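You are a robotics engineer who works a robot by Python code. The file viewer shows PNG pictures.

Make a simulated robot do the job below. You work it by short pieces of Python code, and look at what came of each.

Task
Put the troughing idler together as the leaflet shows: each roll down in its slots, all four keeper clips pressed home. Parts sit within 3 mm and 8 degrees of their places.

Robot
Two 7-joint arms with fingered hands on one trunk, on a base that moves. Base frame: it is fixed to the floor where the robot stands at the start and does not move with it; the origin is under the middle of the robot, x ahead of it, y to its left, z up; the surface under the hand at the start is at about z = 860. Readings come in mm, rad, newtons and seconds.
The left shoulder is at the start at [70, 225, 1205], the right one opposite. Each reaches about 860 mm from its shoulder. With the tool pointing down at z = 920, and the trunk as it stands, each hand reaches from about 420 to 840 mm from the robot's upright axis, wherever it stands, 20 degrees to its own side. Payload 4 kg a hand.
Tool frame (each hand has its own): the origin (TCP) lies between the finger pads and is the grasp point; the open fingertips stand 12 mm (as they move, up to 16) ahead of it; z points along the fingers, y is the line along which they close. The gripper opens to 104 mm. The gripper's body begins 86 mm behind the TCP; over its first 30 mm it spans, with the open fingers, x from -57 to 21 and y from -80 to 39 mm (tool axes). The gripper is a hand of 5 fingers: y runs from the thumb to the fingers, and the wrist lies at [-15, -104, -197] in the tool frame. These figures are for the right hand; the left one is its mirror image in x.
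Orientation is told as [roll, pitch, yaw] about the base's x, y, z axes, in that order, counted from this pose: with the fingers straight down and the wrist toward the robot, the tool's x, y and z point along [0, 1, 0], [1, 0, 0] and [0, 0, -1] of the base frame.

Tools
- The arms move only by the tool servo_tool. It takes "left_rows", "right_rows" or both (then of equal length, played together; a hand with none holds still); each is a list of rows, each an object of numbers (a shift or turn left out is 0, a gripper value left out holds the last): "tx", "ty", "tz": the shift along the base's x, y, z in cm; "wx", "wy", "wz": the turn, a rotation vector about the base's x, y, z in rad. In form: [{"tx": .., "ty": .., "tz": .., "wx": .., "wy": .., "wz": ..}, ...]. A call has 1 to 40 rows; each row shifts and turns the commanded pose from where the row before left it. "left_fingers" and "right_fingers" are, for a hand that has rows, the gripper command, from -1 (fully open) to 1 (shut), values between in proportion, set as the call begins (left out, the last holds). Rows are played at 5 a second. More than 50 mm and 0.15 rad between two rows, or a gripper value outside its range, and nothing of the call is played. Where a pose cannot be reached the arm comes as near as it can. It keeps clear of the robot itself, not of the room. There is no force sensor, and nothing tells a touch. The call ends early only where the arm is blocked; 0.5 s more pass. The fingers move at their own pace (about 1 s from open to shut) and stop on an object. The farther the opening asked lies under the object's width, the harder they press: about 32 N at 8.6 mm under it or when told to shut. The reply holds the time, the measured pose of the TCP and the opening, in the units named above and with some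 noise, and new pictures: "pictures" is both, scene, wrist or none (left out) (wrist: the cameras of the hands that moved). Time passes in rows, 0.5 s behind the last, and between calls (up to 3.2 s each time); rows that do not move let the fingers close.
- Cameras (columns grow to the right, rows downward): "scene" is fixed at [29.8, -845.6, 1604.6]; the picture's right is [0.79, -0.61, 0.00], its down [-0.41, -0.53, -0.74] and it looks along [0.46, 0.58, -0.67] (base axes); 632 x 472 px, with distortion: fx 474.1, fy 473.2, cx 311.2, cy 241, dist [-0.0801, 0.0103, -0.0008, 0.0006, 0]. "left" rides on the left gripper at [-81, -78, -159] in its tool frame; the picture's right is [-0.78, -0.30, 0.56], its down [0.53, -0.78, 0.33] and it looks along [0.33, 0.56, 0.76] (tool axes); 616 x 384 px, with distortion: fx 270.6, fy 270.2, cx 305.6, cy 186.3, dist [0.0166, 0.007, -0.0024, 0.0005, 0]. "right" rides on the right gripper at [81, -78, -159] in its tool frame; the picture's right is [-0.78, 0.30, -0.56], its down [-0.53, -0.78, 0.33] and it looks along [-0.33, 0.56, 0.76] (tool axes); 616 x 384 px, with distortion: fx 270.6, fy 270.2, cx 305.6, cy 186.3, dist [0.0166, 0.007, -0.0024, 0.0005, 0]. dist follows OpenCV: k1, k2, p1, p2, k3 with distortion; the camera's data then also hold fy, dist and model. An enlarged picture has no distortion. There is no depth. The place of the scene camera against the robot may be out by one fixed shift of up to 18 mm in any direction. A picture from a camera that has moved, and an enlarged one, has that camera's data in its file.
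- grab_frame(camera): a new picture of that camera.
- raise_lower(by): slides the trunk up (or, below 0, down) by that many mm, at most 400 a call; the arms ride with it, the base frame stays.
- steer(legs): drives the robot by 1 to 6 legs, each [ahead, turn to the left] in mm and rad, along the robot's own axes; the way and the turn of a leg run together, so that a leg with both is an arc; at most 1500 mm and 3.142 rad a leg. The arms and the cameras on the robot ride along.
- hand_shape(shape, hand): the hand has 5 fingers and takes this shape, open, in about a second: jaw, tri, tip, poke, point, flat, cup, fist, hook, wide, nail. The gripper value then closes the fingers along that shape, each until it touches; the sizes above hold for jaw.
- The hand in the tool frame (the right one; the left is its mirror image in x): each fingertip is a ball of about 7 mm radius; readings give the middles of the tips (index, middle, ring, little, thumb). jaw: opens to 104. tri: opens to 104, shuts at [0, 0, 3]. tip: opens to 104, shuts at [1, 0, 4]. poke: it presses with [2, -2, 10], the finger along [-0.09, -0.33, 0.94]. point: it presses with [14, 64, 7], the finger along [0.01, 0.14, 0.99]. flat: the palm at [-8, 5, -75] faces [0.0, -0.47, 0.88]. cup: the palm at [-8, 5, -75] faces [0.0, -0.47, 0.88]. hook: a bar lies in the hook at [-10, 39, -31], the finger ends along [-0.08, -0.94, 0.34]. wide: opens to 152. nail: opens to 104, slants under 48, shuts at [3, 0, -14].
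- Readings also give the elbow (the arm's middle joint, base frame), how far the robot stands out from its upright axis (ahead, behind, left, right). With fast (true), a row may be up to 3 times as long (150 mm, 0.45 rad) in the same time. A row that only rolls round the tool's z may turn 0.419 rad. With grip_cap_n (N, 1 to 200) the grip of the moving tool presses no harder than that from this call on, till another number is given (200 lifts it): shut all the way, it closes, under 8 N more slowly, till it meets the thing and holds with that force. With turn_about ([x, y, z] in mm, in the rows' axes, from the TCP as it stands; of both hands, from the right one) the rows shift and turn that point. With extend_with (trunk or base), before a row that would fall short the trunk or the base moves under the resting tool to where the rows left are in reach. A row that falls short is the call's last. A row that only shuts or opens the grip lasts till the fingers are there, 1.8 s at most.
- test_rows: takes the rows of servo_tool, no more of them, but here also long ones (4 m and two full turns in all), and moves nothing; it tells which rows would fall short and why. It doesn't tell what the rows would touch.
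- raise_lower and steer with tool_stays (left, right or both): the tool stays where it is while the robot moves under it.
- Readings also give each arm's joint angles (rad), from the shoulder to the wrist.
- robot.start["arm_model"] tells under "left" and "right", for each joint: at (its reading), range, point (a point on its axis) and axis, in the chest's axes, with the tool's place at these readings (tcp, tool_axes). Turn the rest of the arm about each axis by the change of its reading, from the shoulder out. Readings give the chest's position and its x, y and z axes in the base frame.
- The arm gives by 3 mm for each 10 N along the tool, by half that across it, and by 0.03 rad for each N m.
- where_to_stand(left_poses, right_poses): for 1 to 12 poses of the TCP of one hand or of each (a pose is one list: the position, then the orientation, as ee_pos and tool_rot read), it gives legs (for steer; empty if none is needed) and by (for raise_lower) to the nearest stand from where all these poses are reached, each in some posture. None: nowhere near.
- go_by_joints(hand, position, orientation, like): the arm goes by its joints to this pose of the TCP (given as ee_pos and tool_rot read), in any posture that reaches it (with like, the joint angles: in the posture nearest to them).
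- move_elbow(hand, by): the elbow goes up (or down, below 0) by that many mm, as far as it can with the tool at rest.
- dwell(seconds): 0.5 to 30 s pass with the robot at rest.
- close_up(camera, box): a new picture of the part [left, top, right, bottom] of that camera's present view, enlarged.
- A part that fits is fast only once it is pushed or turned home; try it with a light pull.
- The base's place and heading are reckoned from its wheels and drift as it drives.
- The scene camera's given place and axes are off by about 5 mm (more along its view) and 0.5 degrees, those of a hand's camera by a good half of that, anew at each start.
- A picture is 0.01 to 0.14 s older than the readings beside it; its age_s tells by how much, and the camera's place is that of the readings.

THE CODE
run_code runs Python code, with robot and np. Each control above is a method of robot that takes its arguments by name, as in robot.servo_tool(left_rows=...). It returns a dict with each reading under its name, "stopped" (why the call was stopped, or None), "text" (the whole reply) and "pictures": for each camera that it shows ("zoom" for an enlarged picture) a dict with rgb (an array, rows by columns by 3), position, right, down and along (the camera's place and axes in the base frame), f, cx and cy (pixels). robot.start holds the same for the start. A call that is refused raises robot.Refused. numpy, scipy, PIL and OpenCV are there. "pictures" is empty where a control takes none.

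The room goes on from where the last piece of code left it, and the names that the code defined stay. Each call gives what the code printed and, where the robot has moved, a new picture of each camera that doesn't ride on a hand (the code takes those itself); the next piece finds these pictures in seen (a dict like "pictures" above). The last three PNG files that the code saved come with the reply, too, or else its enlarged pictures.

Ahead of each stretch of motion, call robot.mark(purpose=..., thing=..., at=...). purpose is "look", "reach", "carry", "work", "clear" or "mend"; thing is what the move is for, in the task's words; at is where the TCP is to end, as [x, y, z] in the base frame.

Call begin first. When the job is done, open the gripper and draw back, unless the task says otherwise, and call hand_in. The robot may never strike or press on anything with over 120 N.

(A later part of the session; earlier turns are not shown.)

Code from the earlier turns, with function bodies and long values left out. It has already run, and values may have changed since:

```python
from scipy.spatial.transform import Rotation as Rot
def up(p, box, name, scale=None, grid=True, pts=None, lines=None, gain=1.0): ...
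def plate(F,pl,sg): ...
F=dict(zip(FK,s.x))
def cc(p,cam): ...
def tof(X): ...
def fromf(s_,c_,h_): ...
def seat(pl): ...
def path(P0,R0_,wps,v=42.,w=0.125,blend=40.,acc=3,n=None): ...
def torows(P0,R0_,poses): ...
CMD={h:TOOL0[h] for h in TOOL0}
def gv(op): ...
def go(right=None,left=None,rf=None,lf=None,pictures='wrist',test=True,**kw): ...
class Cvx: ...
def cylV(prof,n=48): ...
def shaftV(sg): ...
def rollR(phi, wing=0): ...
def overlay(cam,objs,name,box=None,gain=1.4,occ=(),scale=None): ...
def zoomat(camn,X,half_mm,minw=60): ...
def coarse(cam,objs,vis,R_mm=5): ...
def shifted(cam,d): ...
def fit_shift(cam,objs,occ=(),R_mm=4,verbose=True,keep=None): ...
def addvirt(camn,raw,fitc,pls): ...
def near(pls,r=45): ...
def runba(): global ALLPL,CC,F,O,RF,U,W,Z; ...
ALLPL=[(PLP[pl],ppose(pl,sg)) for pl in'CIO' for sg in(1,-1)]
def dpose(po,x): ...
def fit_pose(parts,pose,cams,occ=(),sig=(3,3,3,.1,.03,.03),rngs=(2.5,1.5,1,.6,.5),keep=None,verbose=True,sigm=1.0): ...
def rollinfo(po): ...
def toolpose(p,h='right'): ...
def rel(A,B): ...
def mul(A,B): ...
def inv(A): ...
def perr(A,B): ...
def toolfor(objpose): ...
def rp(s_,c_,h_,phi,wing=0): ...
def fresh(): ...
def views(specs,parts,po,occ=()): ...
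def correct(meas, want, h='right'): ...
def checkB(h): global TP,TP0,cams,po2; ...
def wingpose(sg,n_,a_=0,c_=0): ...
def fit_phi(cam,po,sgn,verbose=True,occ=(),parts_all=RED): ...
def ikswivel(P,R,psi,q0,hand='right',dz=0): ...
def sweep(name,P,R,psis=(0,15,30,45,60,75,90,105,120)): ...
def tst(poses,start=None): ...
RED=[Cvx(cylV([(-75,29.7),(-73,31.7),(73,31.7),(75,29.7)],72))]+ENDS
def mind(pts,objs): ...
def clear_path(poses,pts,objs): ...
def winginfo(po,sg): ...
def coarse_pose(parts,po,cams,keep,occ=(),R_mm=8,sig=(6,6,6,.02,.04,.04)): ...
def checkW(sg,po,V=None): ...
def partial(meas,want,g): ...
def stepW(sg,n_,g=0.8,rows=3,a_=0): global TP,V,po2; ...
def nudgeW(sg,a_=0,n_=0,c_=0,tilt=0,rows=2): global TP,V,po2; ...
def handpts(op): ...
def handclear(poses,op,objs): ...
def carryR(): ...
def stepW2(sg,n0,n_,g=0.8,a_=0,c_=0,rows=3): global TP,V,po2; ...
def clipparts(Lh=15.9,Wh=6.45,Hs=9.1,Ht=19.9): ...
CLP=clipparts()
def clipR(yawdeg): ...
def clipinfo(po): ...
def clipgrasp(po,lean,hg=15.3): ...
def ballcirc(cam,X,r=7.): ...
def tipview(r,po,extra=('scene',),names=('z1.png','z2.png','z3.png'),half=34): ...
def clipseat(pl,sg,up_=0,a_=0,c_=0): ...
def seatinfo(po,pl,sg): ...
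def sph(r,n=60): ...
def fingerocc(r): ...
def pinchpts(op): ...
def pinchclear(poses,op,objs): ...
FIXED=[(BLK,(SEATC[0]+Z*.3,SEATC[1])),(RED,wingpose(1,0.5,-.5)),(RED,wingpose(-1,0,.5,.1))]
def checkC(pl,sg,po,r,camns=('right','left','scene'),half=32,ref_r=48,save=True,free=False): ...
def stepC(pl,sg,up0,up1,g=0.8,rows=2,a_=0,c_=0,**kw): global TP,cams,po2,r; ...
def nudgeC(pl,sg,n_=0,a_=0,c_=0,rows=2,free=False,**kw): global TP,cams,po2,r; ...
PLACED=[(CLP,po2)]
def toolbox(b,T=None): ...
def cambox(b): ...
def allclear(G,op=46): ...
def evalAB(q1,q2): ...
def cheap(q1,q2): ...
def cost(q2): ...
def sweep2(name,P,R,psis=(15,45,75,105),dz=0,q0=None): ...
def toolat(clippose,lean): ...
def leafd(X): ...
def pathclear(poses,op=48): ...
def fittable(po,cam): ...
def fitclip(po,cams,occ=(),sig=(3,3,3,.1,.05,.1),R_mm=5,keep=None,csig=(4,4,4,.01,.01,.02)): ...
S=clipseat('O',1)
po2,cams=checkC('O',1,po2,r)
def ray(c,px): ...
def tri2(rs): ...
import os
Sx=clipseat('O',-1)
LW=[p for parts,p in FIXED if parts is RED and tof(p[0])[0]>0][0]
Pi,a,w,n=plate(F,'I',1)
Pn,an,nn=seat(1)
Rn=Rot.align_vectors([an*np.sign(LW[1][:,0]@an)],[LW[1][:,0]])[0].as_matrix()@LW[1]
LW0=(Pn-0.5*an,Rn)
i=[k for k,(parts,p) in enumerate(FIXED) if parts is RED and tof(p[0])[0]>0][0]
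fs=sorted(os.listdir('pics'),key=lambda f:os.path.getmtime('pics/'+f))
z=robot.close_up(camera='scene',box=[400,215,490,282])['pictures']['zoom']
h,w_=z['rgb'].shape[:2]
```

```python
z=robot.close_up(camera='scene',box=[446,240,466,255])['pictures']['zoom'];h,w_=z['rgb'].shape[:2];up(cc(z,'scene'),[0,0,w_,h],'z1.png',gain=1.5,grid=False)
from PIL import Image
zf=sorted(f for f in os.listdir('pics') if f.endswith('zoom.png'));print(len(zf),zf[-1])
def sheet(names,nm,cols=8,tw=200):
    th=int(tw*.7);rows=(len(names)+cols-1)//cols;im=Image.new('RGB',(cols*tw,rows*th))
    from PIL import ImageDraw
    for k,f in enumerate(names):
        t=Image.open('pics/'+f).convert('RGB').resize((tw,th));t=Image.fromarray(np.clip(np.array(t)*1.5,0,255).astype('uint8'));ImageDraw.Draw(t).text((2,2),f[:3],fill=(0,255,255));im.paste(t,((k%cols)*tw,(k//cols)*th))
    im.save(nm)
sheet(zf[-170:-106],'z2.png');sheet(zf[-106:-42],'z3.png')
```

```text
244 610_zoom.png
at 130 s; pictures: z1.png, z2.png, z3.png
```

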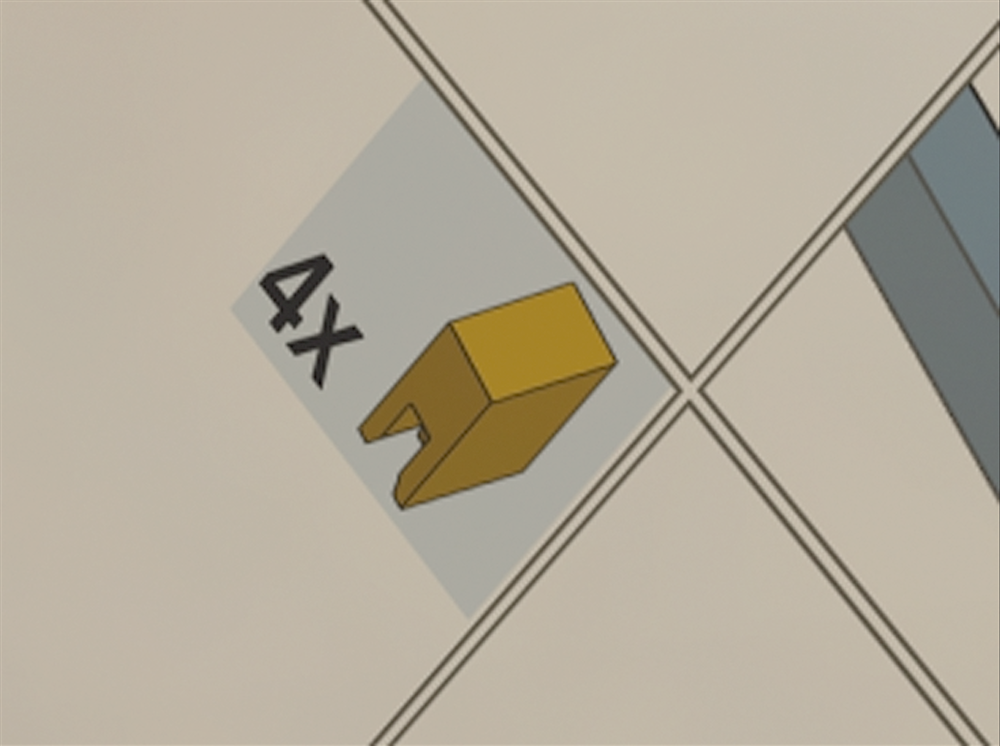

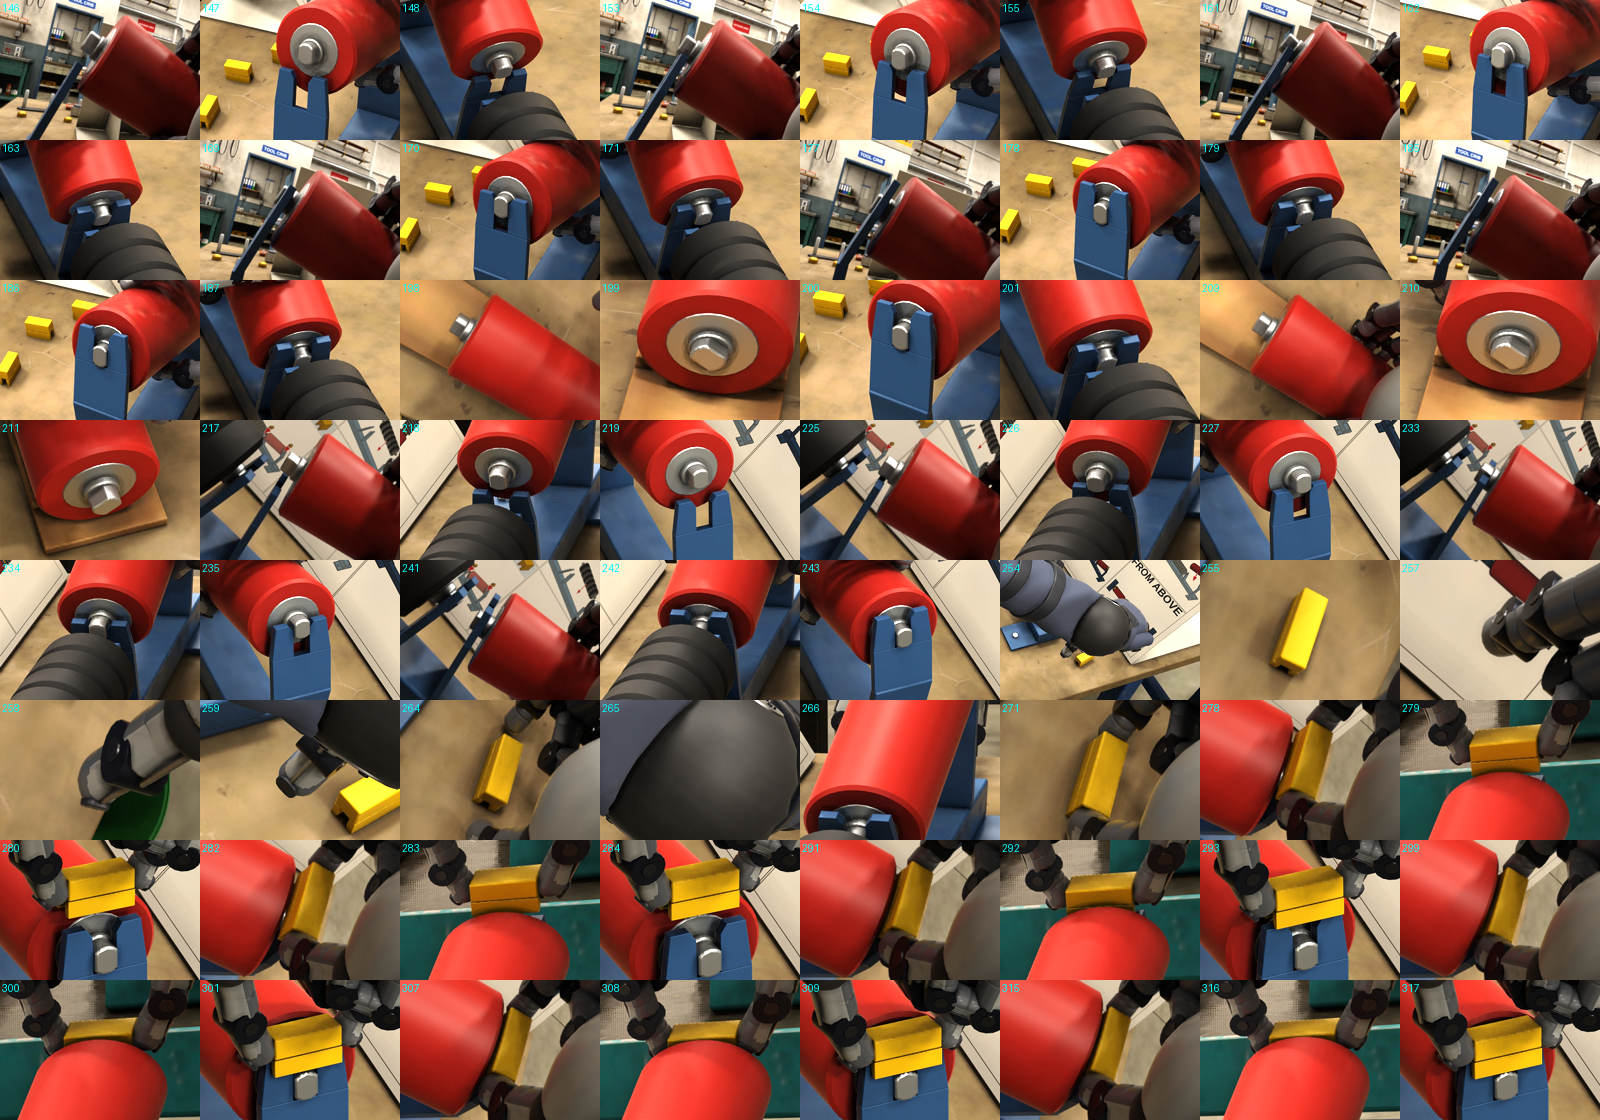

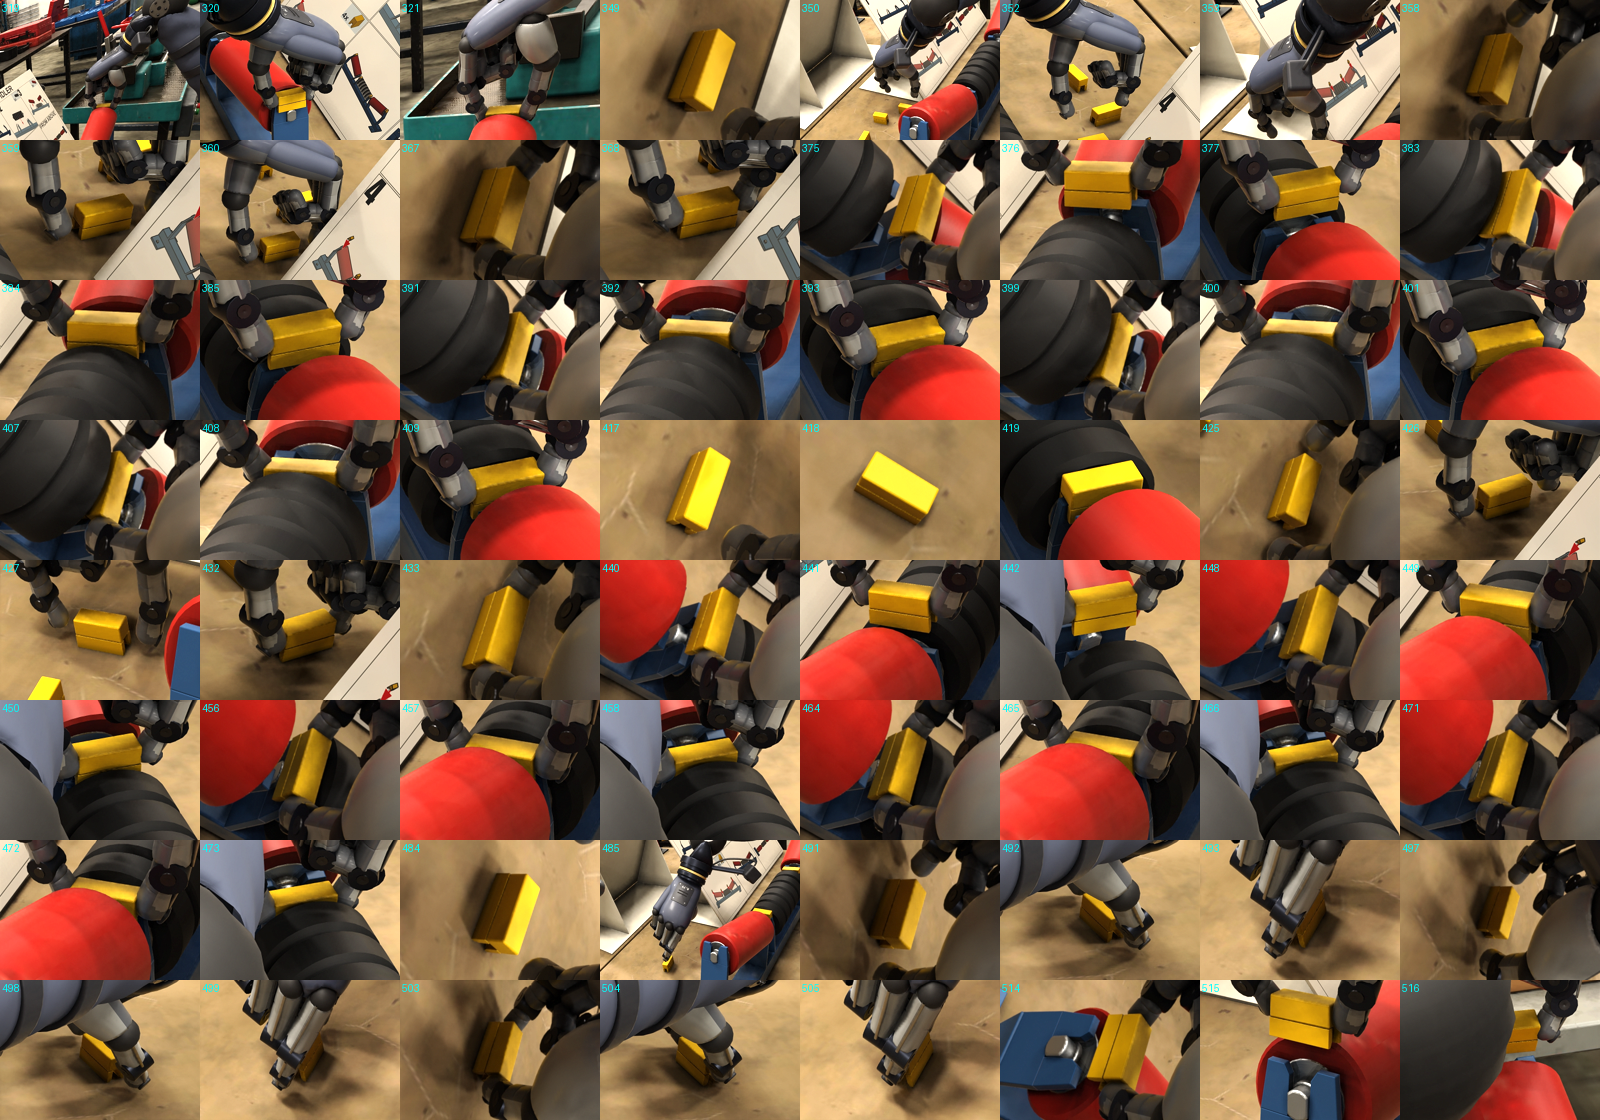

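```python
X,e=tri2([ray(cams[0],(514,504)),ray(cams[1],(697,286))]);print('thumb on clip',(X-po2[0])@po2[1],e)
cen=po2[0]+po2[1][:,2]*10
Rr=Rot.from_rotvec(S[1][:,1]*np.radians(-0.9)).as_matrix()
chk=(cen+Rr@(po2[0]-cen),Rr@po2[1]);seatinfo(chk,'O',1)
tgt=(cen+Rr@(CMD['right'][0]-cen)+S[1]@[0,-0.9,-7.6],Rr@CMD['right'][1])
robot.mark(purpose='work',thing='press the keeper clip home on the left outer plate',at=list(map(float,CMD['right'][0]-S[1][:,2]*2.3)))
r=go(right=path(*CMD['right'],[tgt],n=4),pictures='none')
TP=fresh();print(perr(TP,CMD['right']))
print('  tips vs seat',(np.array(r['right_fingertips'])[[0,4]]@TP[1].T+TP[0]-S[0])@S[1])
po2,cams=checkC('O',1,(po2[0]-S[1][:,2]*1.4-S[1][:,0]*.7,po2[1]),r)
```

```text
thumb on clip [-20.51  -0.39  14.58] [0.13, 0.13]
  clip vs seat: along 1.20 across(left+) -0.19 up 2.27 | lean(right+) -1.2 pitch -2.4 yaw -0.0
t 130.6 stopped None | pos [255.5   1.1 179.2] cmd [256.14   1.13 172.98] open 26.4 q [1.695, 0.332, -1.691, 1.525, 0.974, -1.573, 1.557] elbow [ -51.24 -146.91  388.4 ] chest z 1208.1
(array([ 0.76, -0.63,  6.96]), array([-0.09,  0.14,  0.28]))
  tips vs seat [[ 19.76   2.55  18.36]
 [-21.2    2.55  16.24]]
right  shift px [ 2.43 -2.11] n 456 med mm 0.161
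left  shift px [ 6.14 -7.67] n 506 med mm 0.086
scene  shift px [0.74 0.09] n 66 med mm 0.064
  coarse [-0.1  -0.47 -0.71] [ 0.03 -0.03 -0.08] res [-0.03  0.19 -0.05  0.05  0.13 -0.12]
  scores [np.float64(0.77), np.float64(0.77), np.float64(0.67), np.float64(0.77)]
  clip vs seat: along 0.07 across(left+) -0.35 up 0.25 | lean(right+) 0.3 pitch -0.3 yaw 0.1
at 131 s; pictures: scene, z1.png, z2.png, z3.png
```

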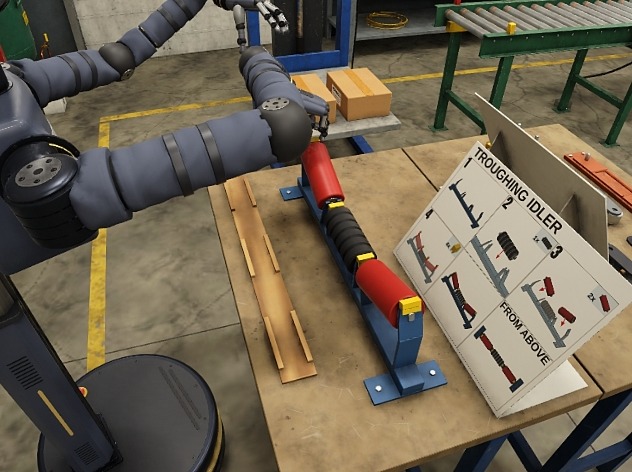

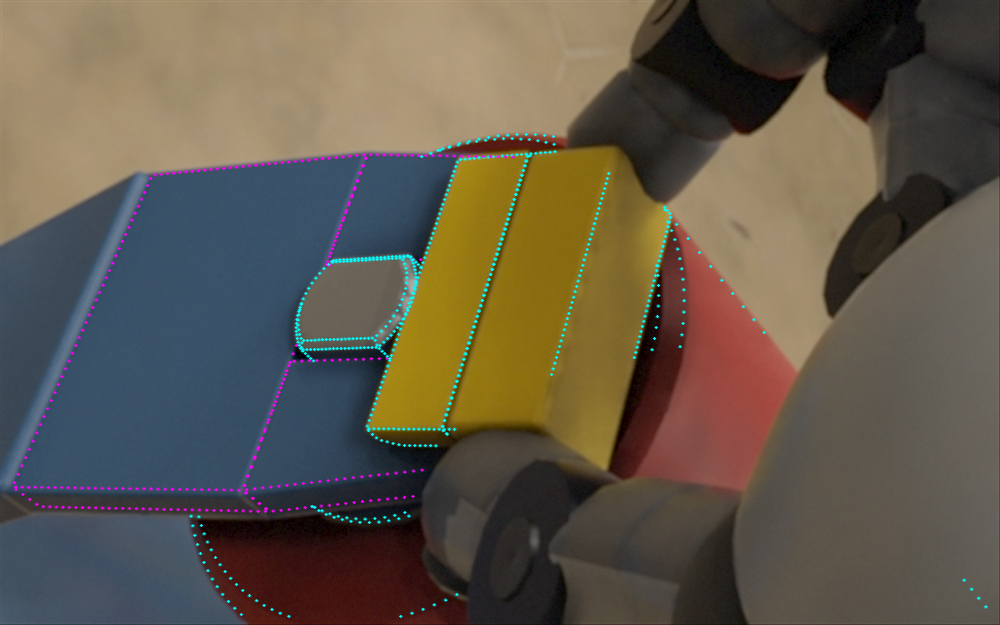

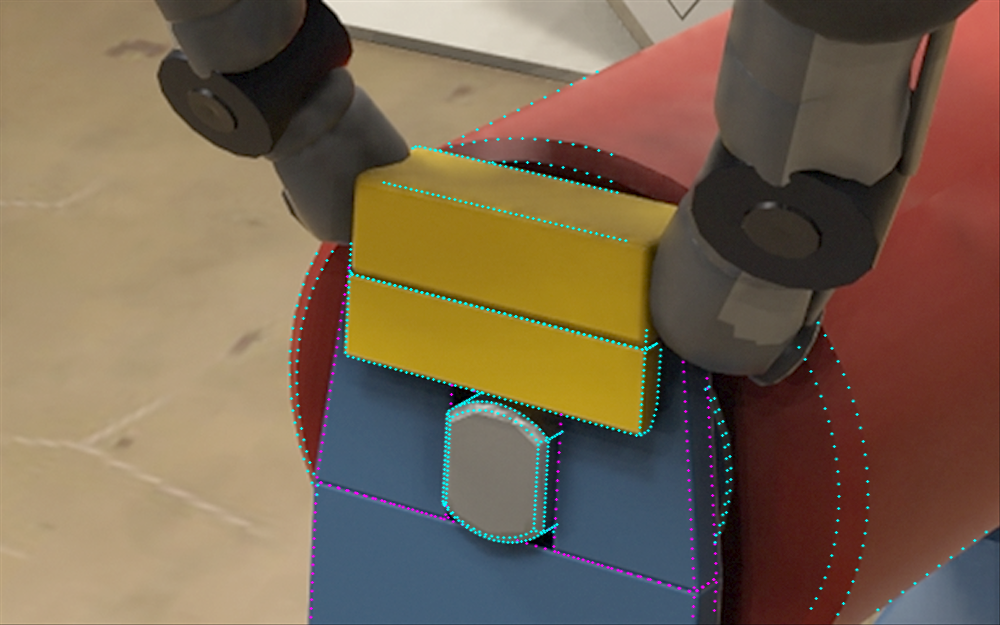

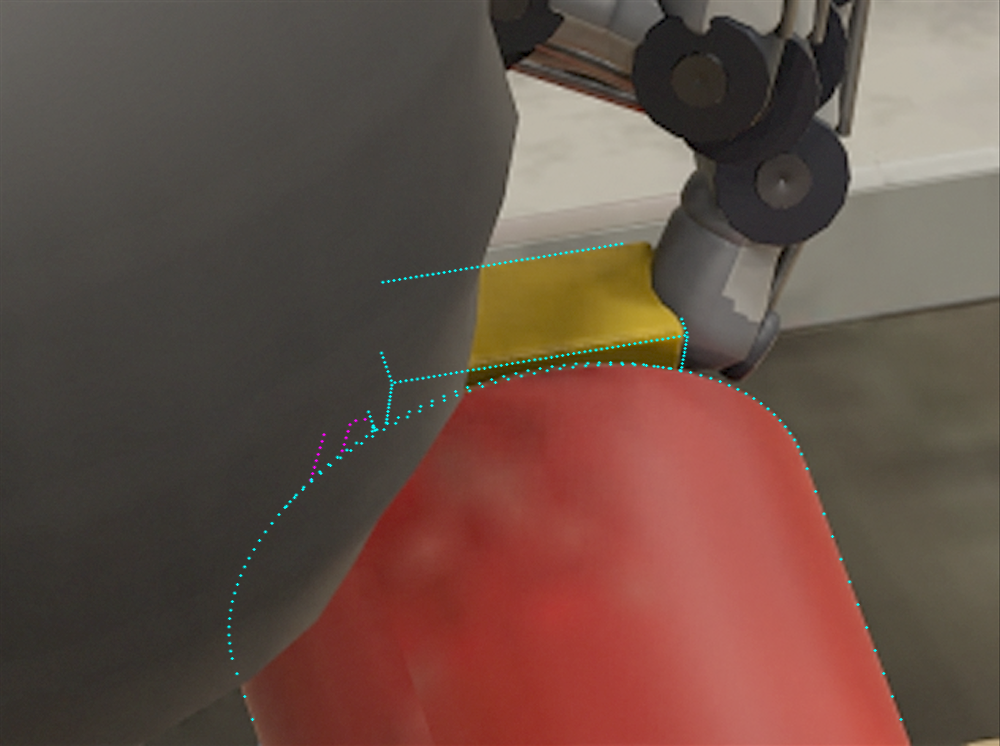

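```python
robot.mark(purpose='work',thing='light pull on the keeper clip',at=list(map(float,CMD['right'][0]+S[1][:,2]*8.8)))
nudgeC('O',1,n_=8.8,a_=0.6,rows=2)
```

```text
t 131.4 stopped None | pos [253.25   1.09 180.5 ] cmd [253.69   1.13 181.46] open 26.9 q [1.698, 0.339, -1.686, 1.534, 0.979, -1.578, 1.553] elbow [ -52.87 -143.3   387.3 ] chest z 1208.8
(array([ 1.78, -1.96, -2.23]), array([ 0.21, -0.01,  0.19])) [0.4, 19.2, 3.4] [0.9, -22.5, 3.2]
  tips vs seat [[ 18.56   1.42  18.75]
 [-23.04   1.43  15.82]]
right  shift px [-6.62  9.44] n 441 med mm 0.141
left  shift px [ -4.65 -11.83] n 507 med mm 0.089
scene  shift px [-0.51  0.33] n 59 med mm 0.041
  coarse [ 0.18  0.23 -0.04] [ 0.03 -0.06 -0.15] res [-0.1   0.21  0.04  0.06  0.24 -0.17]
  scores [np.float64(0.72), np.float64(0.72), np.float64(0.72), np.float64(0.67)]
  clip vs seat: along 0.11 across(left+) -0.21 up 0.27 | lean(right+) 0.2 pitch 0.3 yaw -0.6
at 131 s; pictures: scene, z1.png, z2.png, z3.png
```

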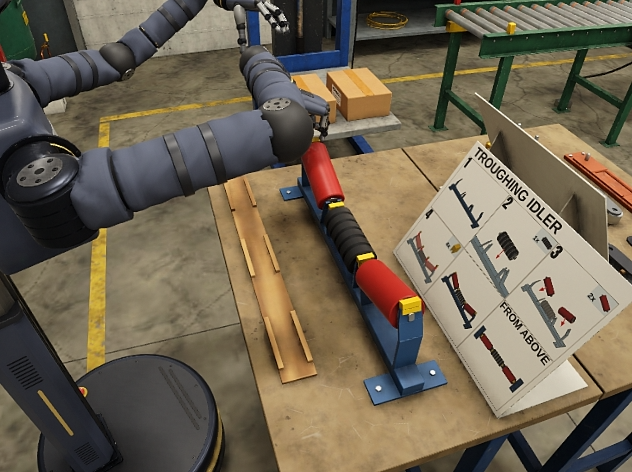

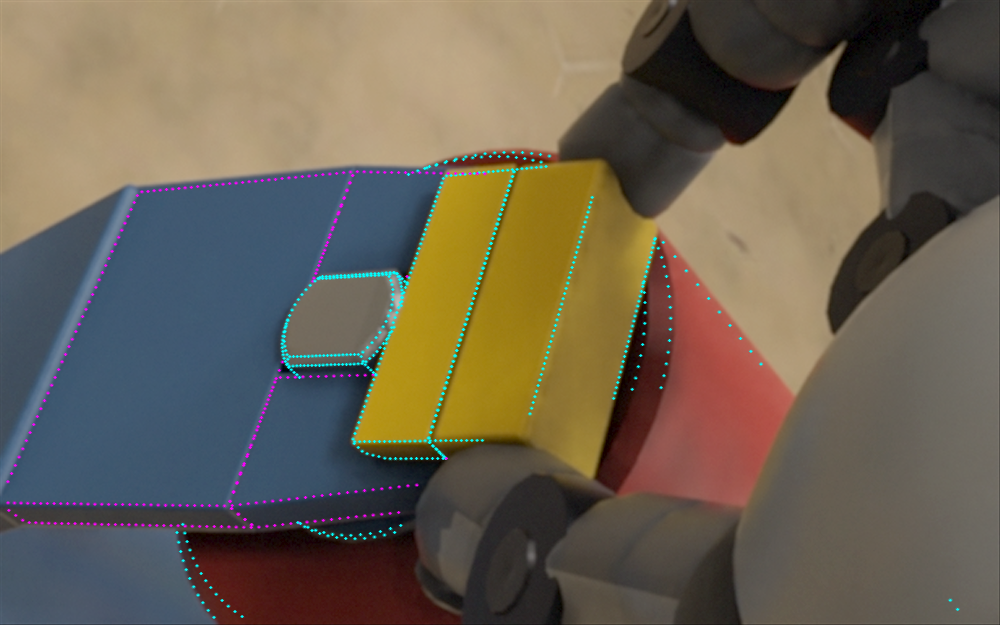

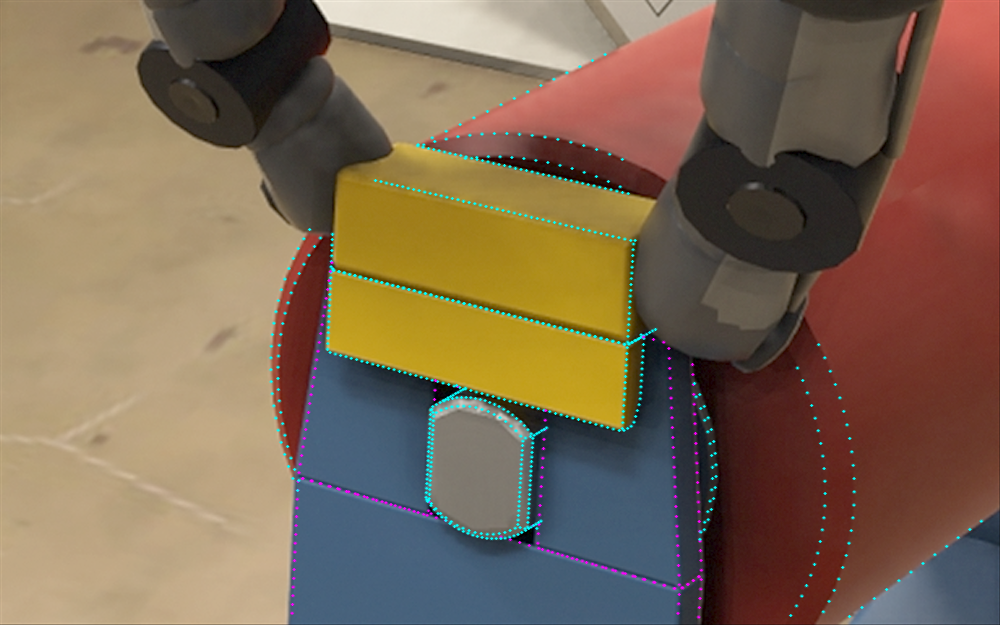

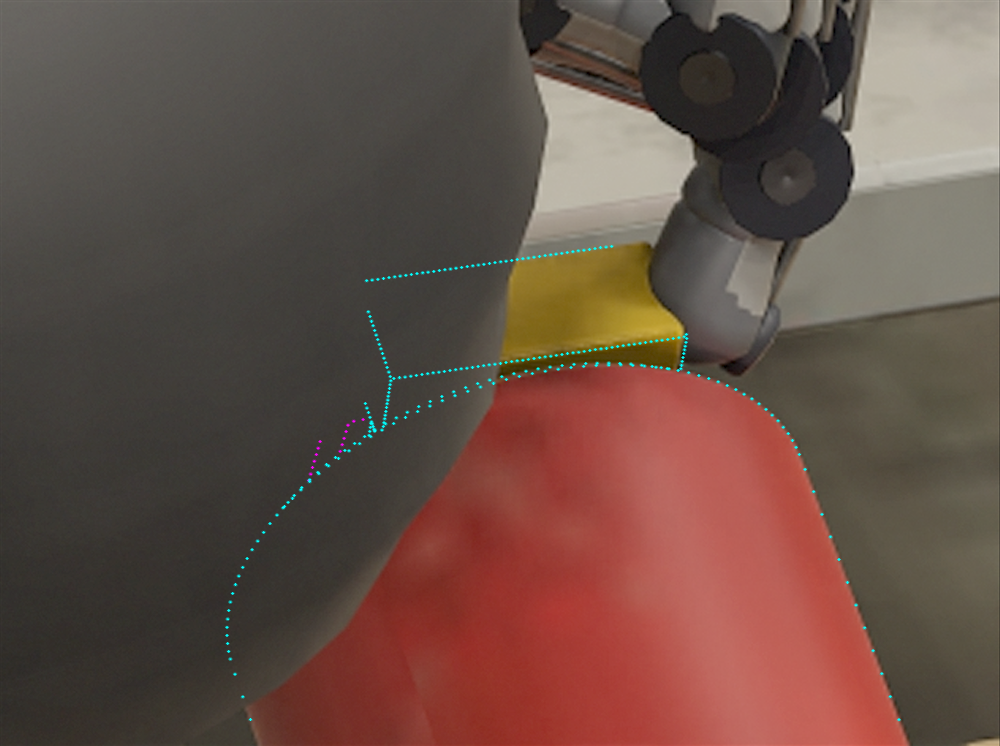

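```python
PLACED.append((CLP,po2))
P0,R0=CMD['right']
wp=[(P0+S[1][:,2]*70,R0),(fromf(170,-110,310),R0)]
p3=[CMD['right']]*2+path(P0,R0,wp,v=34,w=.11,blend=22)
print(len(p3),robot.test_rows(right_rows=torows(*CMD['right'],p3))['text'].split('\n')[0]);pathclear(p3,70)
print(np.round([tof(p[0]) for p in p3]).astype(int).T)
robot.mark(purpose='clear',thing='keeper clip',at=list(map(float,p3[-1][0])))
r=go(right=p3,rf=gv(70),pictures='none')
```

```text
11 every row is in reach
[[272 272 271 271 272 280 293 308 322 331 336]
 [119 119 125 132 156 178 196 215 228 237 242]
 [107 107 118 140 170 193 211 229 243 252 257]
 [ 11  11  16  22  52  74  93 111 124 133 138]]
[[ 254  254  250  243  231  218  204  191  180  173  170]
 [   1    1    1    1   -2  -20  -46  -72  -91 -104 -110]
 [ 181  181  192  212  241  259  274  288  299  306  310]]
t 135.1 stopped None | pos [ 170.87 -109.95  310.9 ] cmd [ 170. -110.  310.] open 71.5 q [2.107, 0.545, -1.686, 1.997, 1.363, -1.758, 1.709] elbow [-133.96 -181.06  502.1 ] chest z 1210.0
at 135 s; pictures: scene
```

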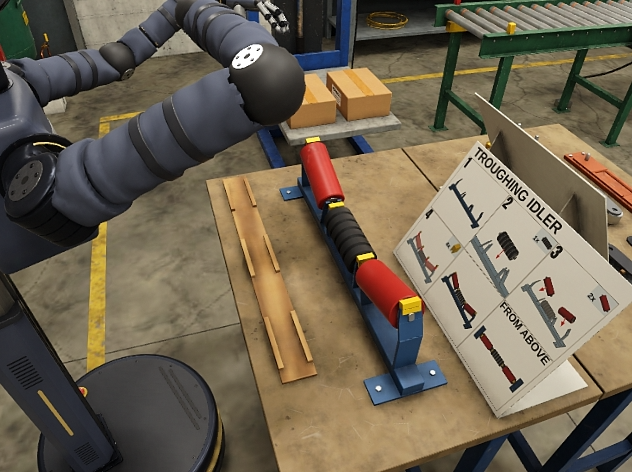

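```python
TP=fresh()
tiles=[]
for (pl,sg),camns in ((('O',1),('left','scene')),(('C',1),('left','scene')),(('C',-1),('scene',)),(('O',-1),('scene',))):
    Sx=clipseat(pl,sg);cs=[]
    for camn in camns:
        z=cc(zoomat(camn,Sx[0]+Sx[1][:,2]*4,30,minw=34),camn)
        z=fit_shift(z,ALLPL+FIXED,occ=[(CLP,Sx)],keep=lambda X:np.linalg.norm(X-Sx[0],axis=1)<48,R_mm=1 if camn=='scene' else 3.5);cs.append(z)
        overlay(z,[(CLP,Sx)]+FIXED,'t.png',gain=1.5,occ=ALLPL);tiles.append(Image.open('t.png').convert('RGB').resize((560,400)))
    p=fit_pose(CLP,Sx,cs,occ=ALLPL+FIXED,sig=(1,.3,1,.01,.005,.01),rngs=(.8,.6,.5),verbose=False);print(pl,sg,end='');seatinfo(p,pl,sg)
im=Image.new('RGB',(1680,800))
for k,t in enumerate(tiles): im.paste(t,((k%3)*560,(k//3)*400))
im.save('z1.png')
a0=robot.start['pictures']['scene']['rgb'];a1=robot.grab_frame(camera='scene')['pictures']['scene']['rgb']
Image.fromarray(np.hstack([a0,a1]).astype('uint8')).resize((1770,661)).save('z2.png')
z=robot.close_up(camera='scene',box=[215,120,605,412])['pictures']['zoom'];Image.fromarray(z['rgb'].astype('uint8')).resize((1100,822)).save('z3.png')
```

```text
shift px [ -4.11 -12.73] n 552 med mm 0.077
  shift px [-0.74  0.67] n 150 med mm 0.087
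O 1  clip vs seat: along 0.10 across(left+) -0.11 up 0.20 | lean(right+) 0.7 pitch 0.0 yaw -0.4
  shift px [ -6.31 -10.09] n 325 med mm 0.072
  shift px [-1.12  0.37] n 706 med mm 0.136
C 1  clip vs seat: along 0.00 across(left+) -0.13 up 0.38 | lean(right+) 1.3 pitch -0.2 yaw -0.1
  shift px [-1.97 -0.64] n 470 med mm 0.047
C -1  clip vs seat: along 0.55 across(left+) -0.10 up -0.55 | lean(right+) -1.7 pitch -0.7 yaw -0.6
  shift px [-0.48  0.23] n 617 med mm 0.109
O -1  clip vs seat: along 2.14 across(left+) 4.49 up -2.35 | lean(right+) 2.5 pitch -0.6 yaw -1.5
at 135 s; pictures: z1.png, z2.png, z3.png
```

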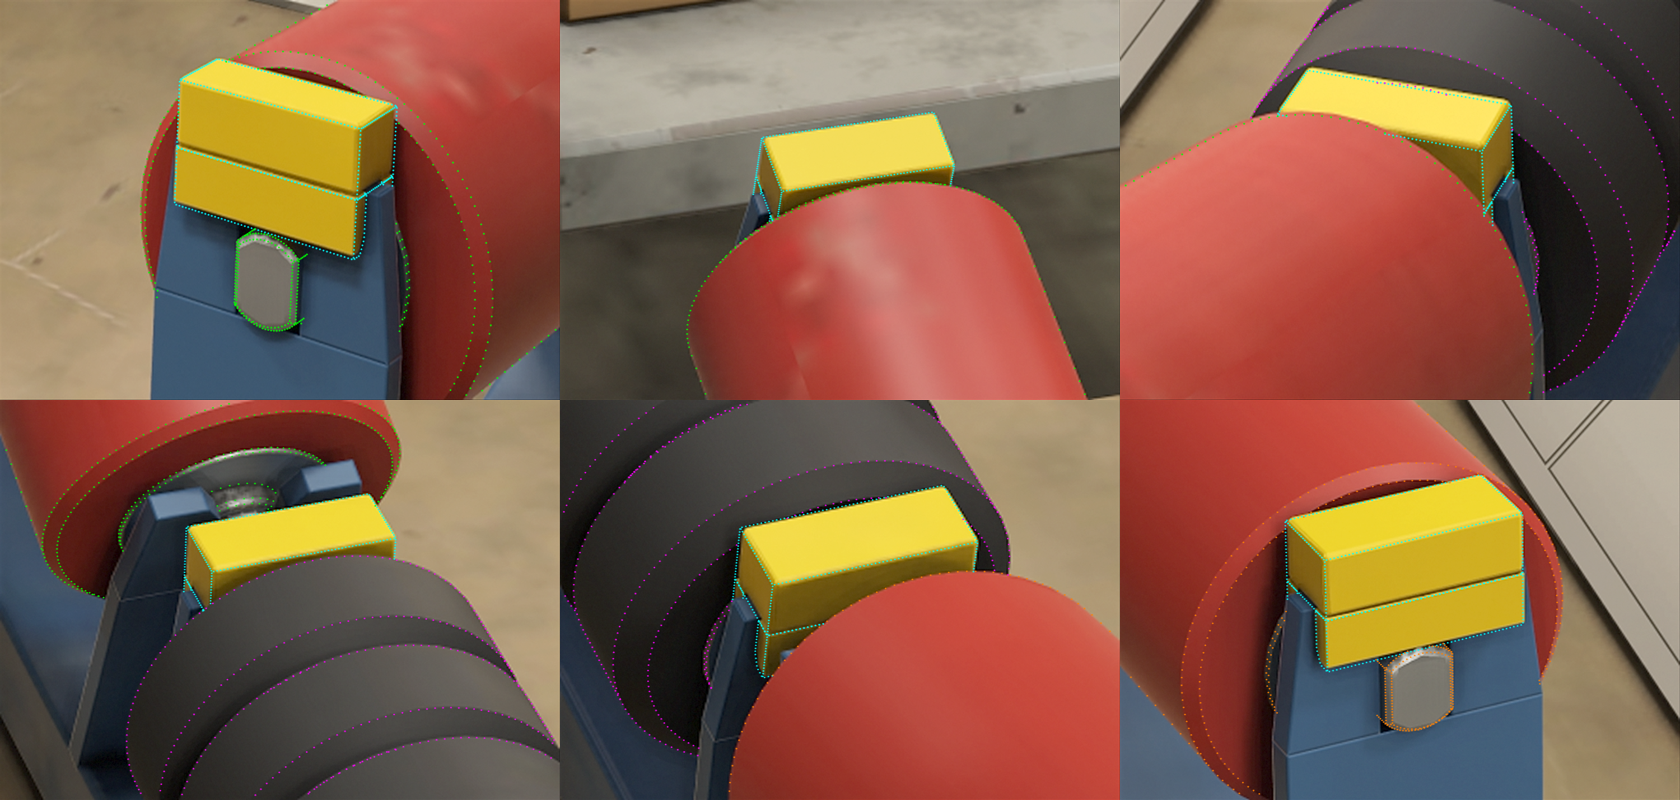

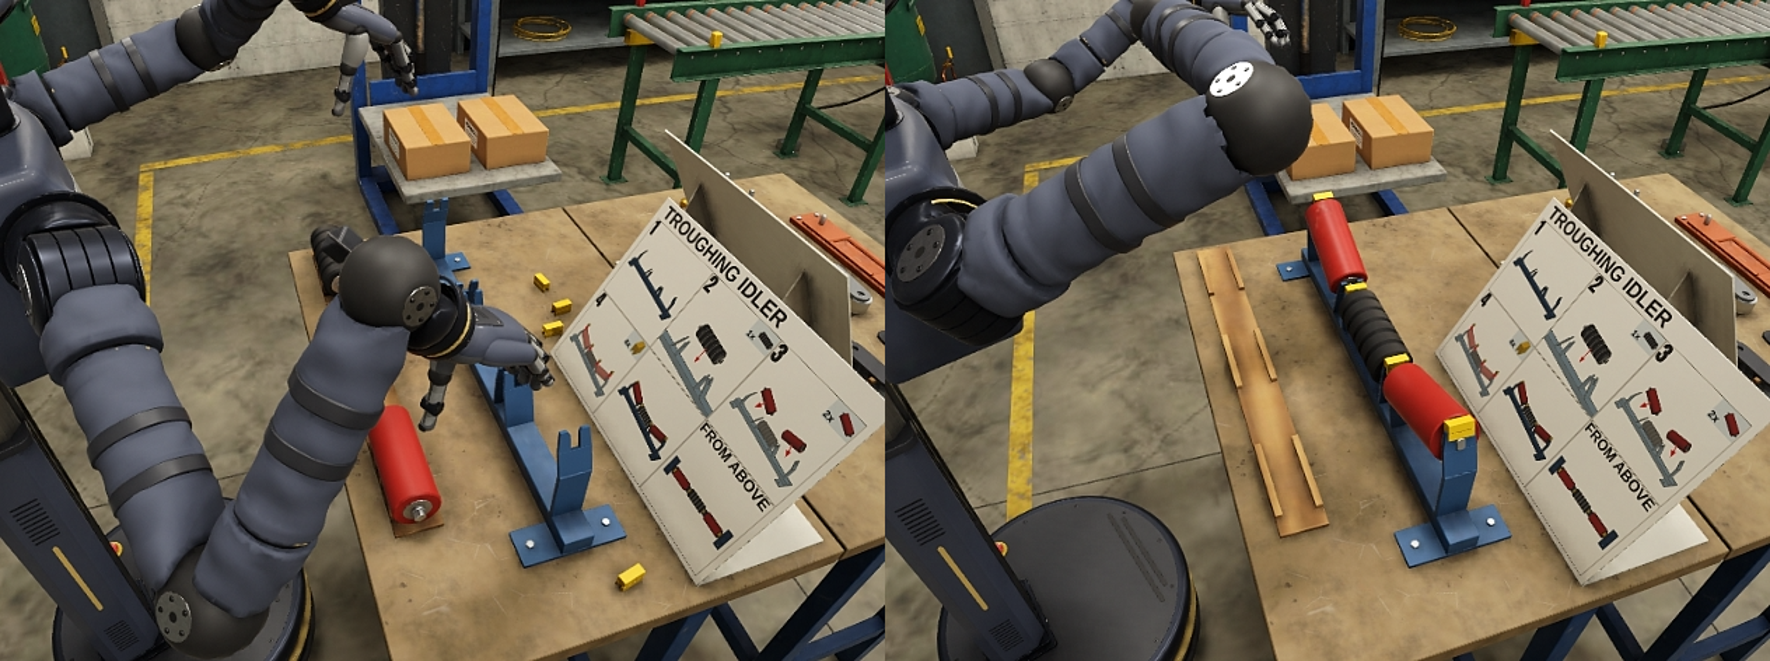

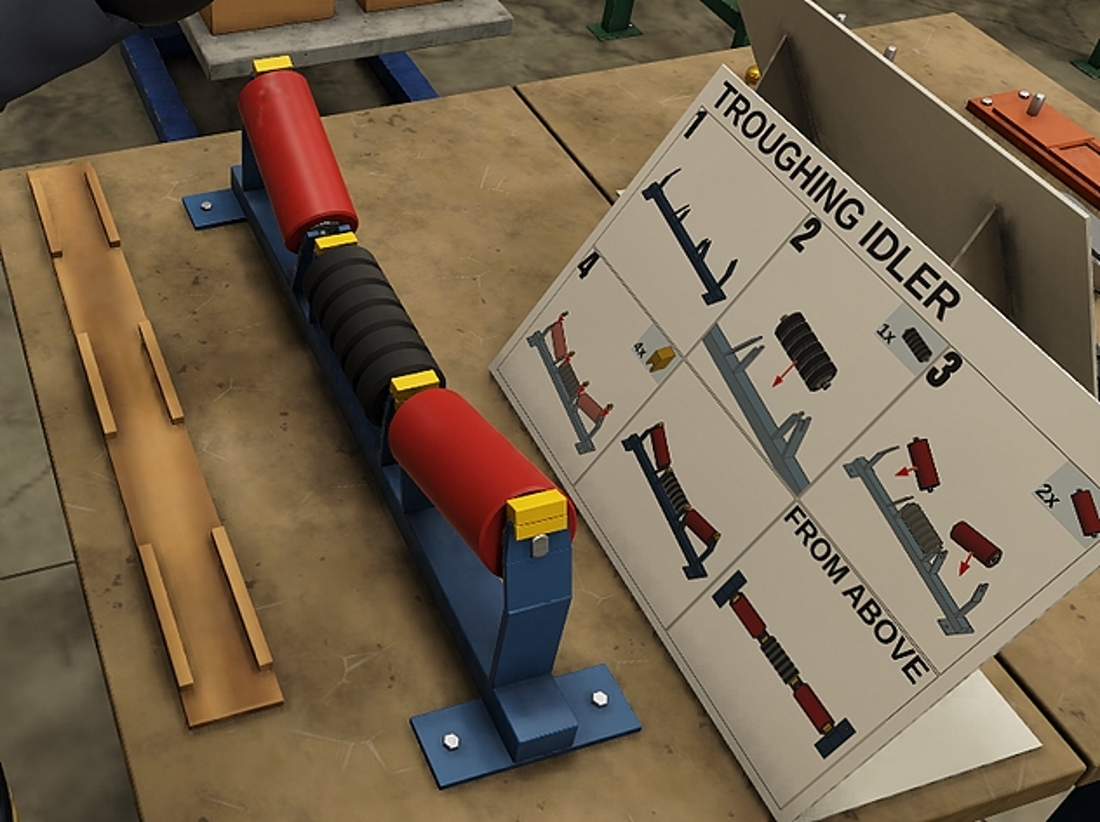

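```python
Sx=clipseat('O',-1);cs=[]
for camn in('scene','left'):
    z=cc(zoomat(camn,Sx[0]+Sx[1][:,2]*4,34,minw=34),camn)
    z=fit_shift(z,ALLPL+FIXED,occ=[(CLP,Sx)],keep=lambda X:np.linalg.norm(X-Sx[0],axis=1)<55,R_mm=1 if camn=='scene' else 4.5);cs.append(z)
d=Sx[0]-cs[0]['position'];print('scene line of sight in seat axes',np.round(d/np.linalg.norm(d)@Sx[1],2))
p=fit_pose(CLP,Sx,cs,occ=ALLPL+FIXED,sig=(1,.3,1,.01,.005,.01),rngs=(.8,.6,.5),verbose=False);seatinfo(p,'O',-1)
overlay(cs[1],[(CLP,p)]+FIXED,'z1.png',gain=1.5,occ=ALLPL)
print(r['left_opening'],r['right_opening'])
```

```text
shift px [-0.73  0.02] n 639 med mm 0.099
  shift px [ -4.06 -11.35] n 99 med mm 0.039
scene line of sight in seat axes [ 0.38  0.76 -0.53]
  clip vs seat: along 0.15 across(left+) 0.54 up 0.16 | lean(right+) 1.3 pitch 0.1 yaw -0.1
103.7 71.5
at 135 s; pictures: z1.png
```

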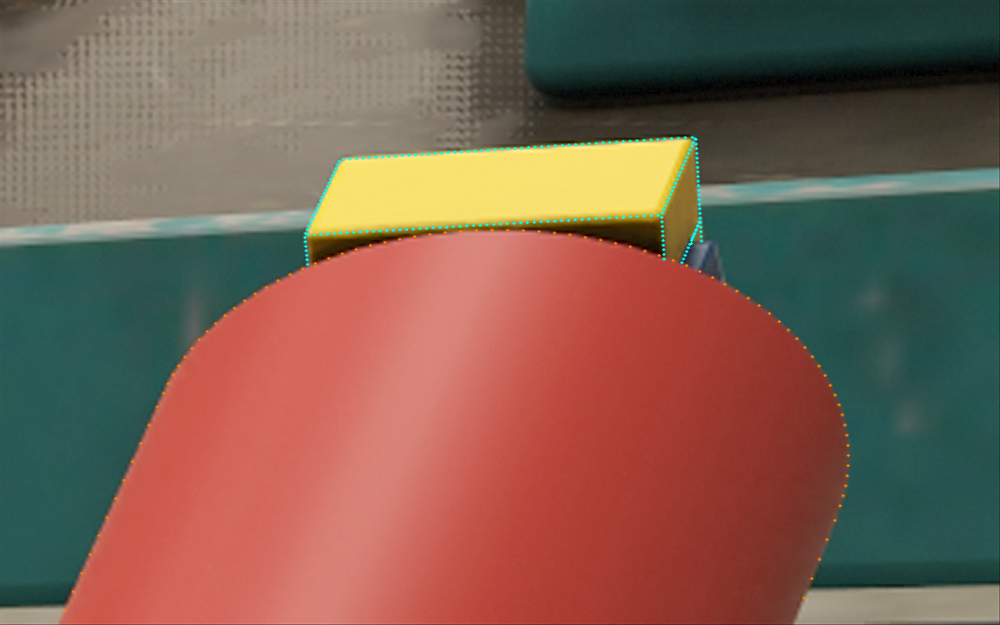

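Request:
hand_in()

```text
Handed in.
```

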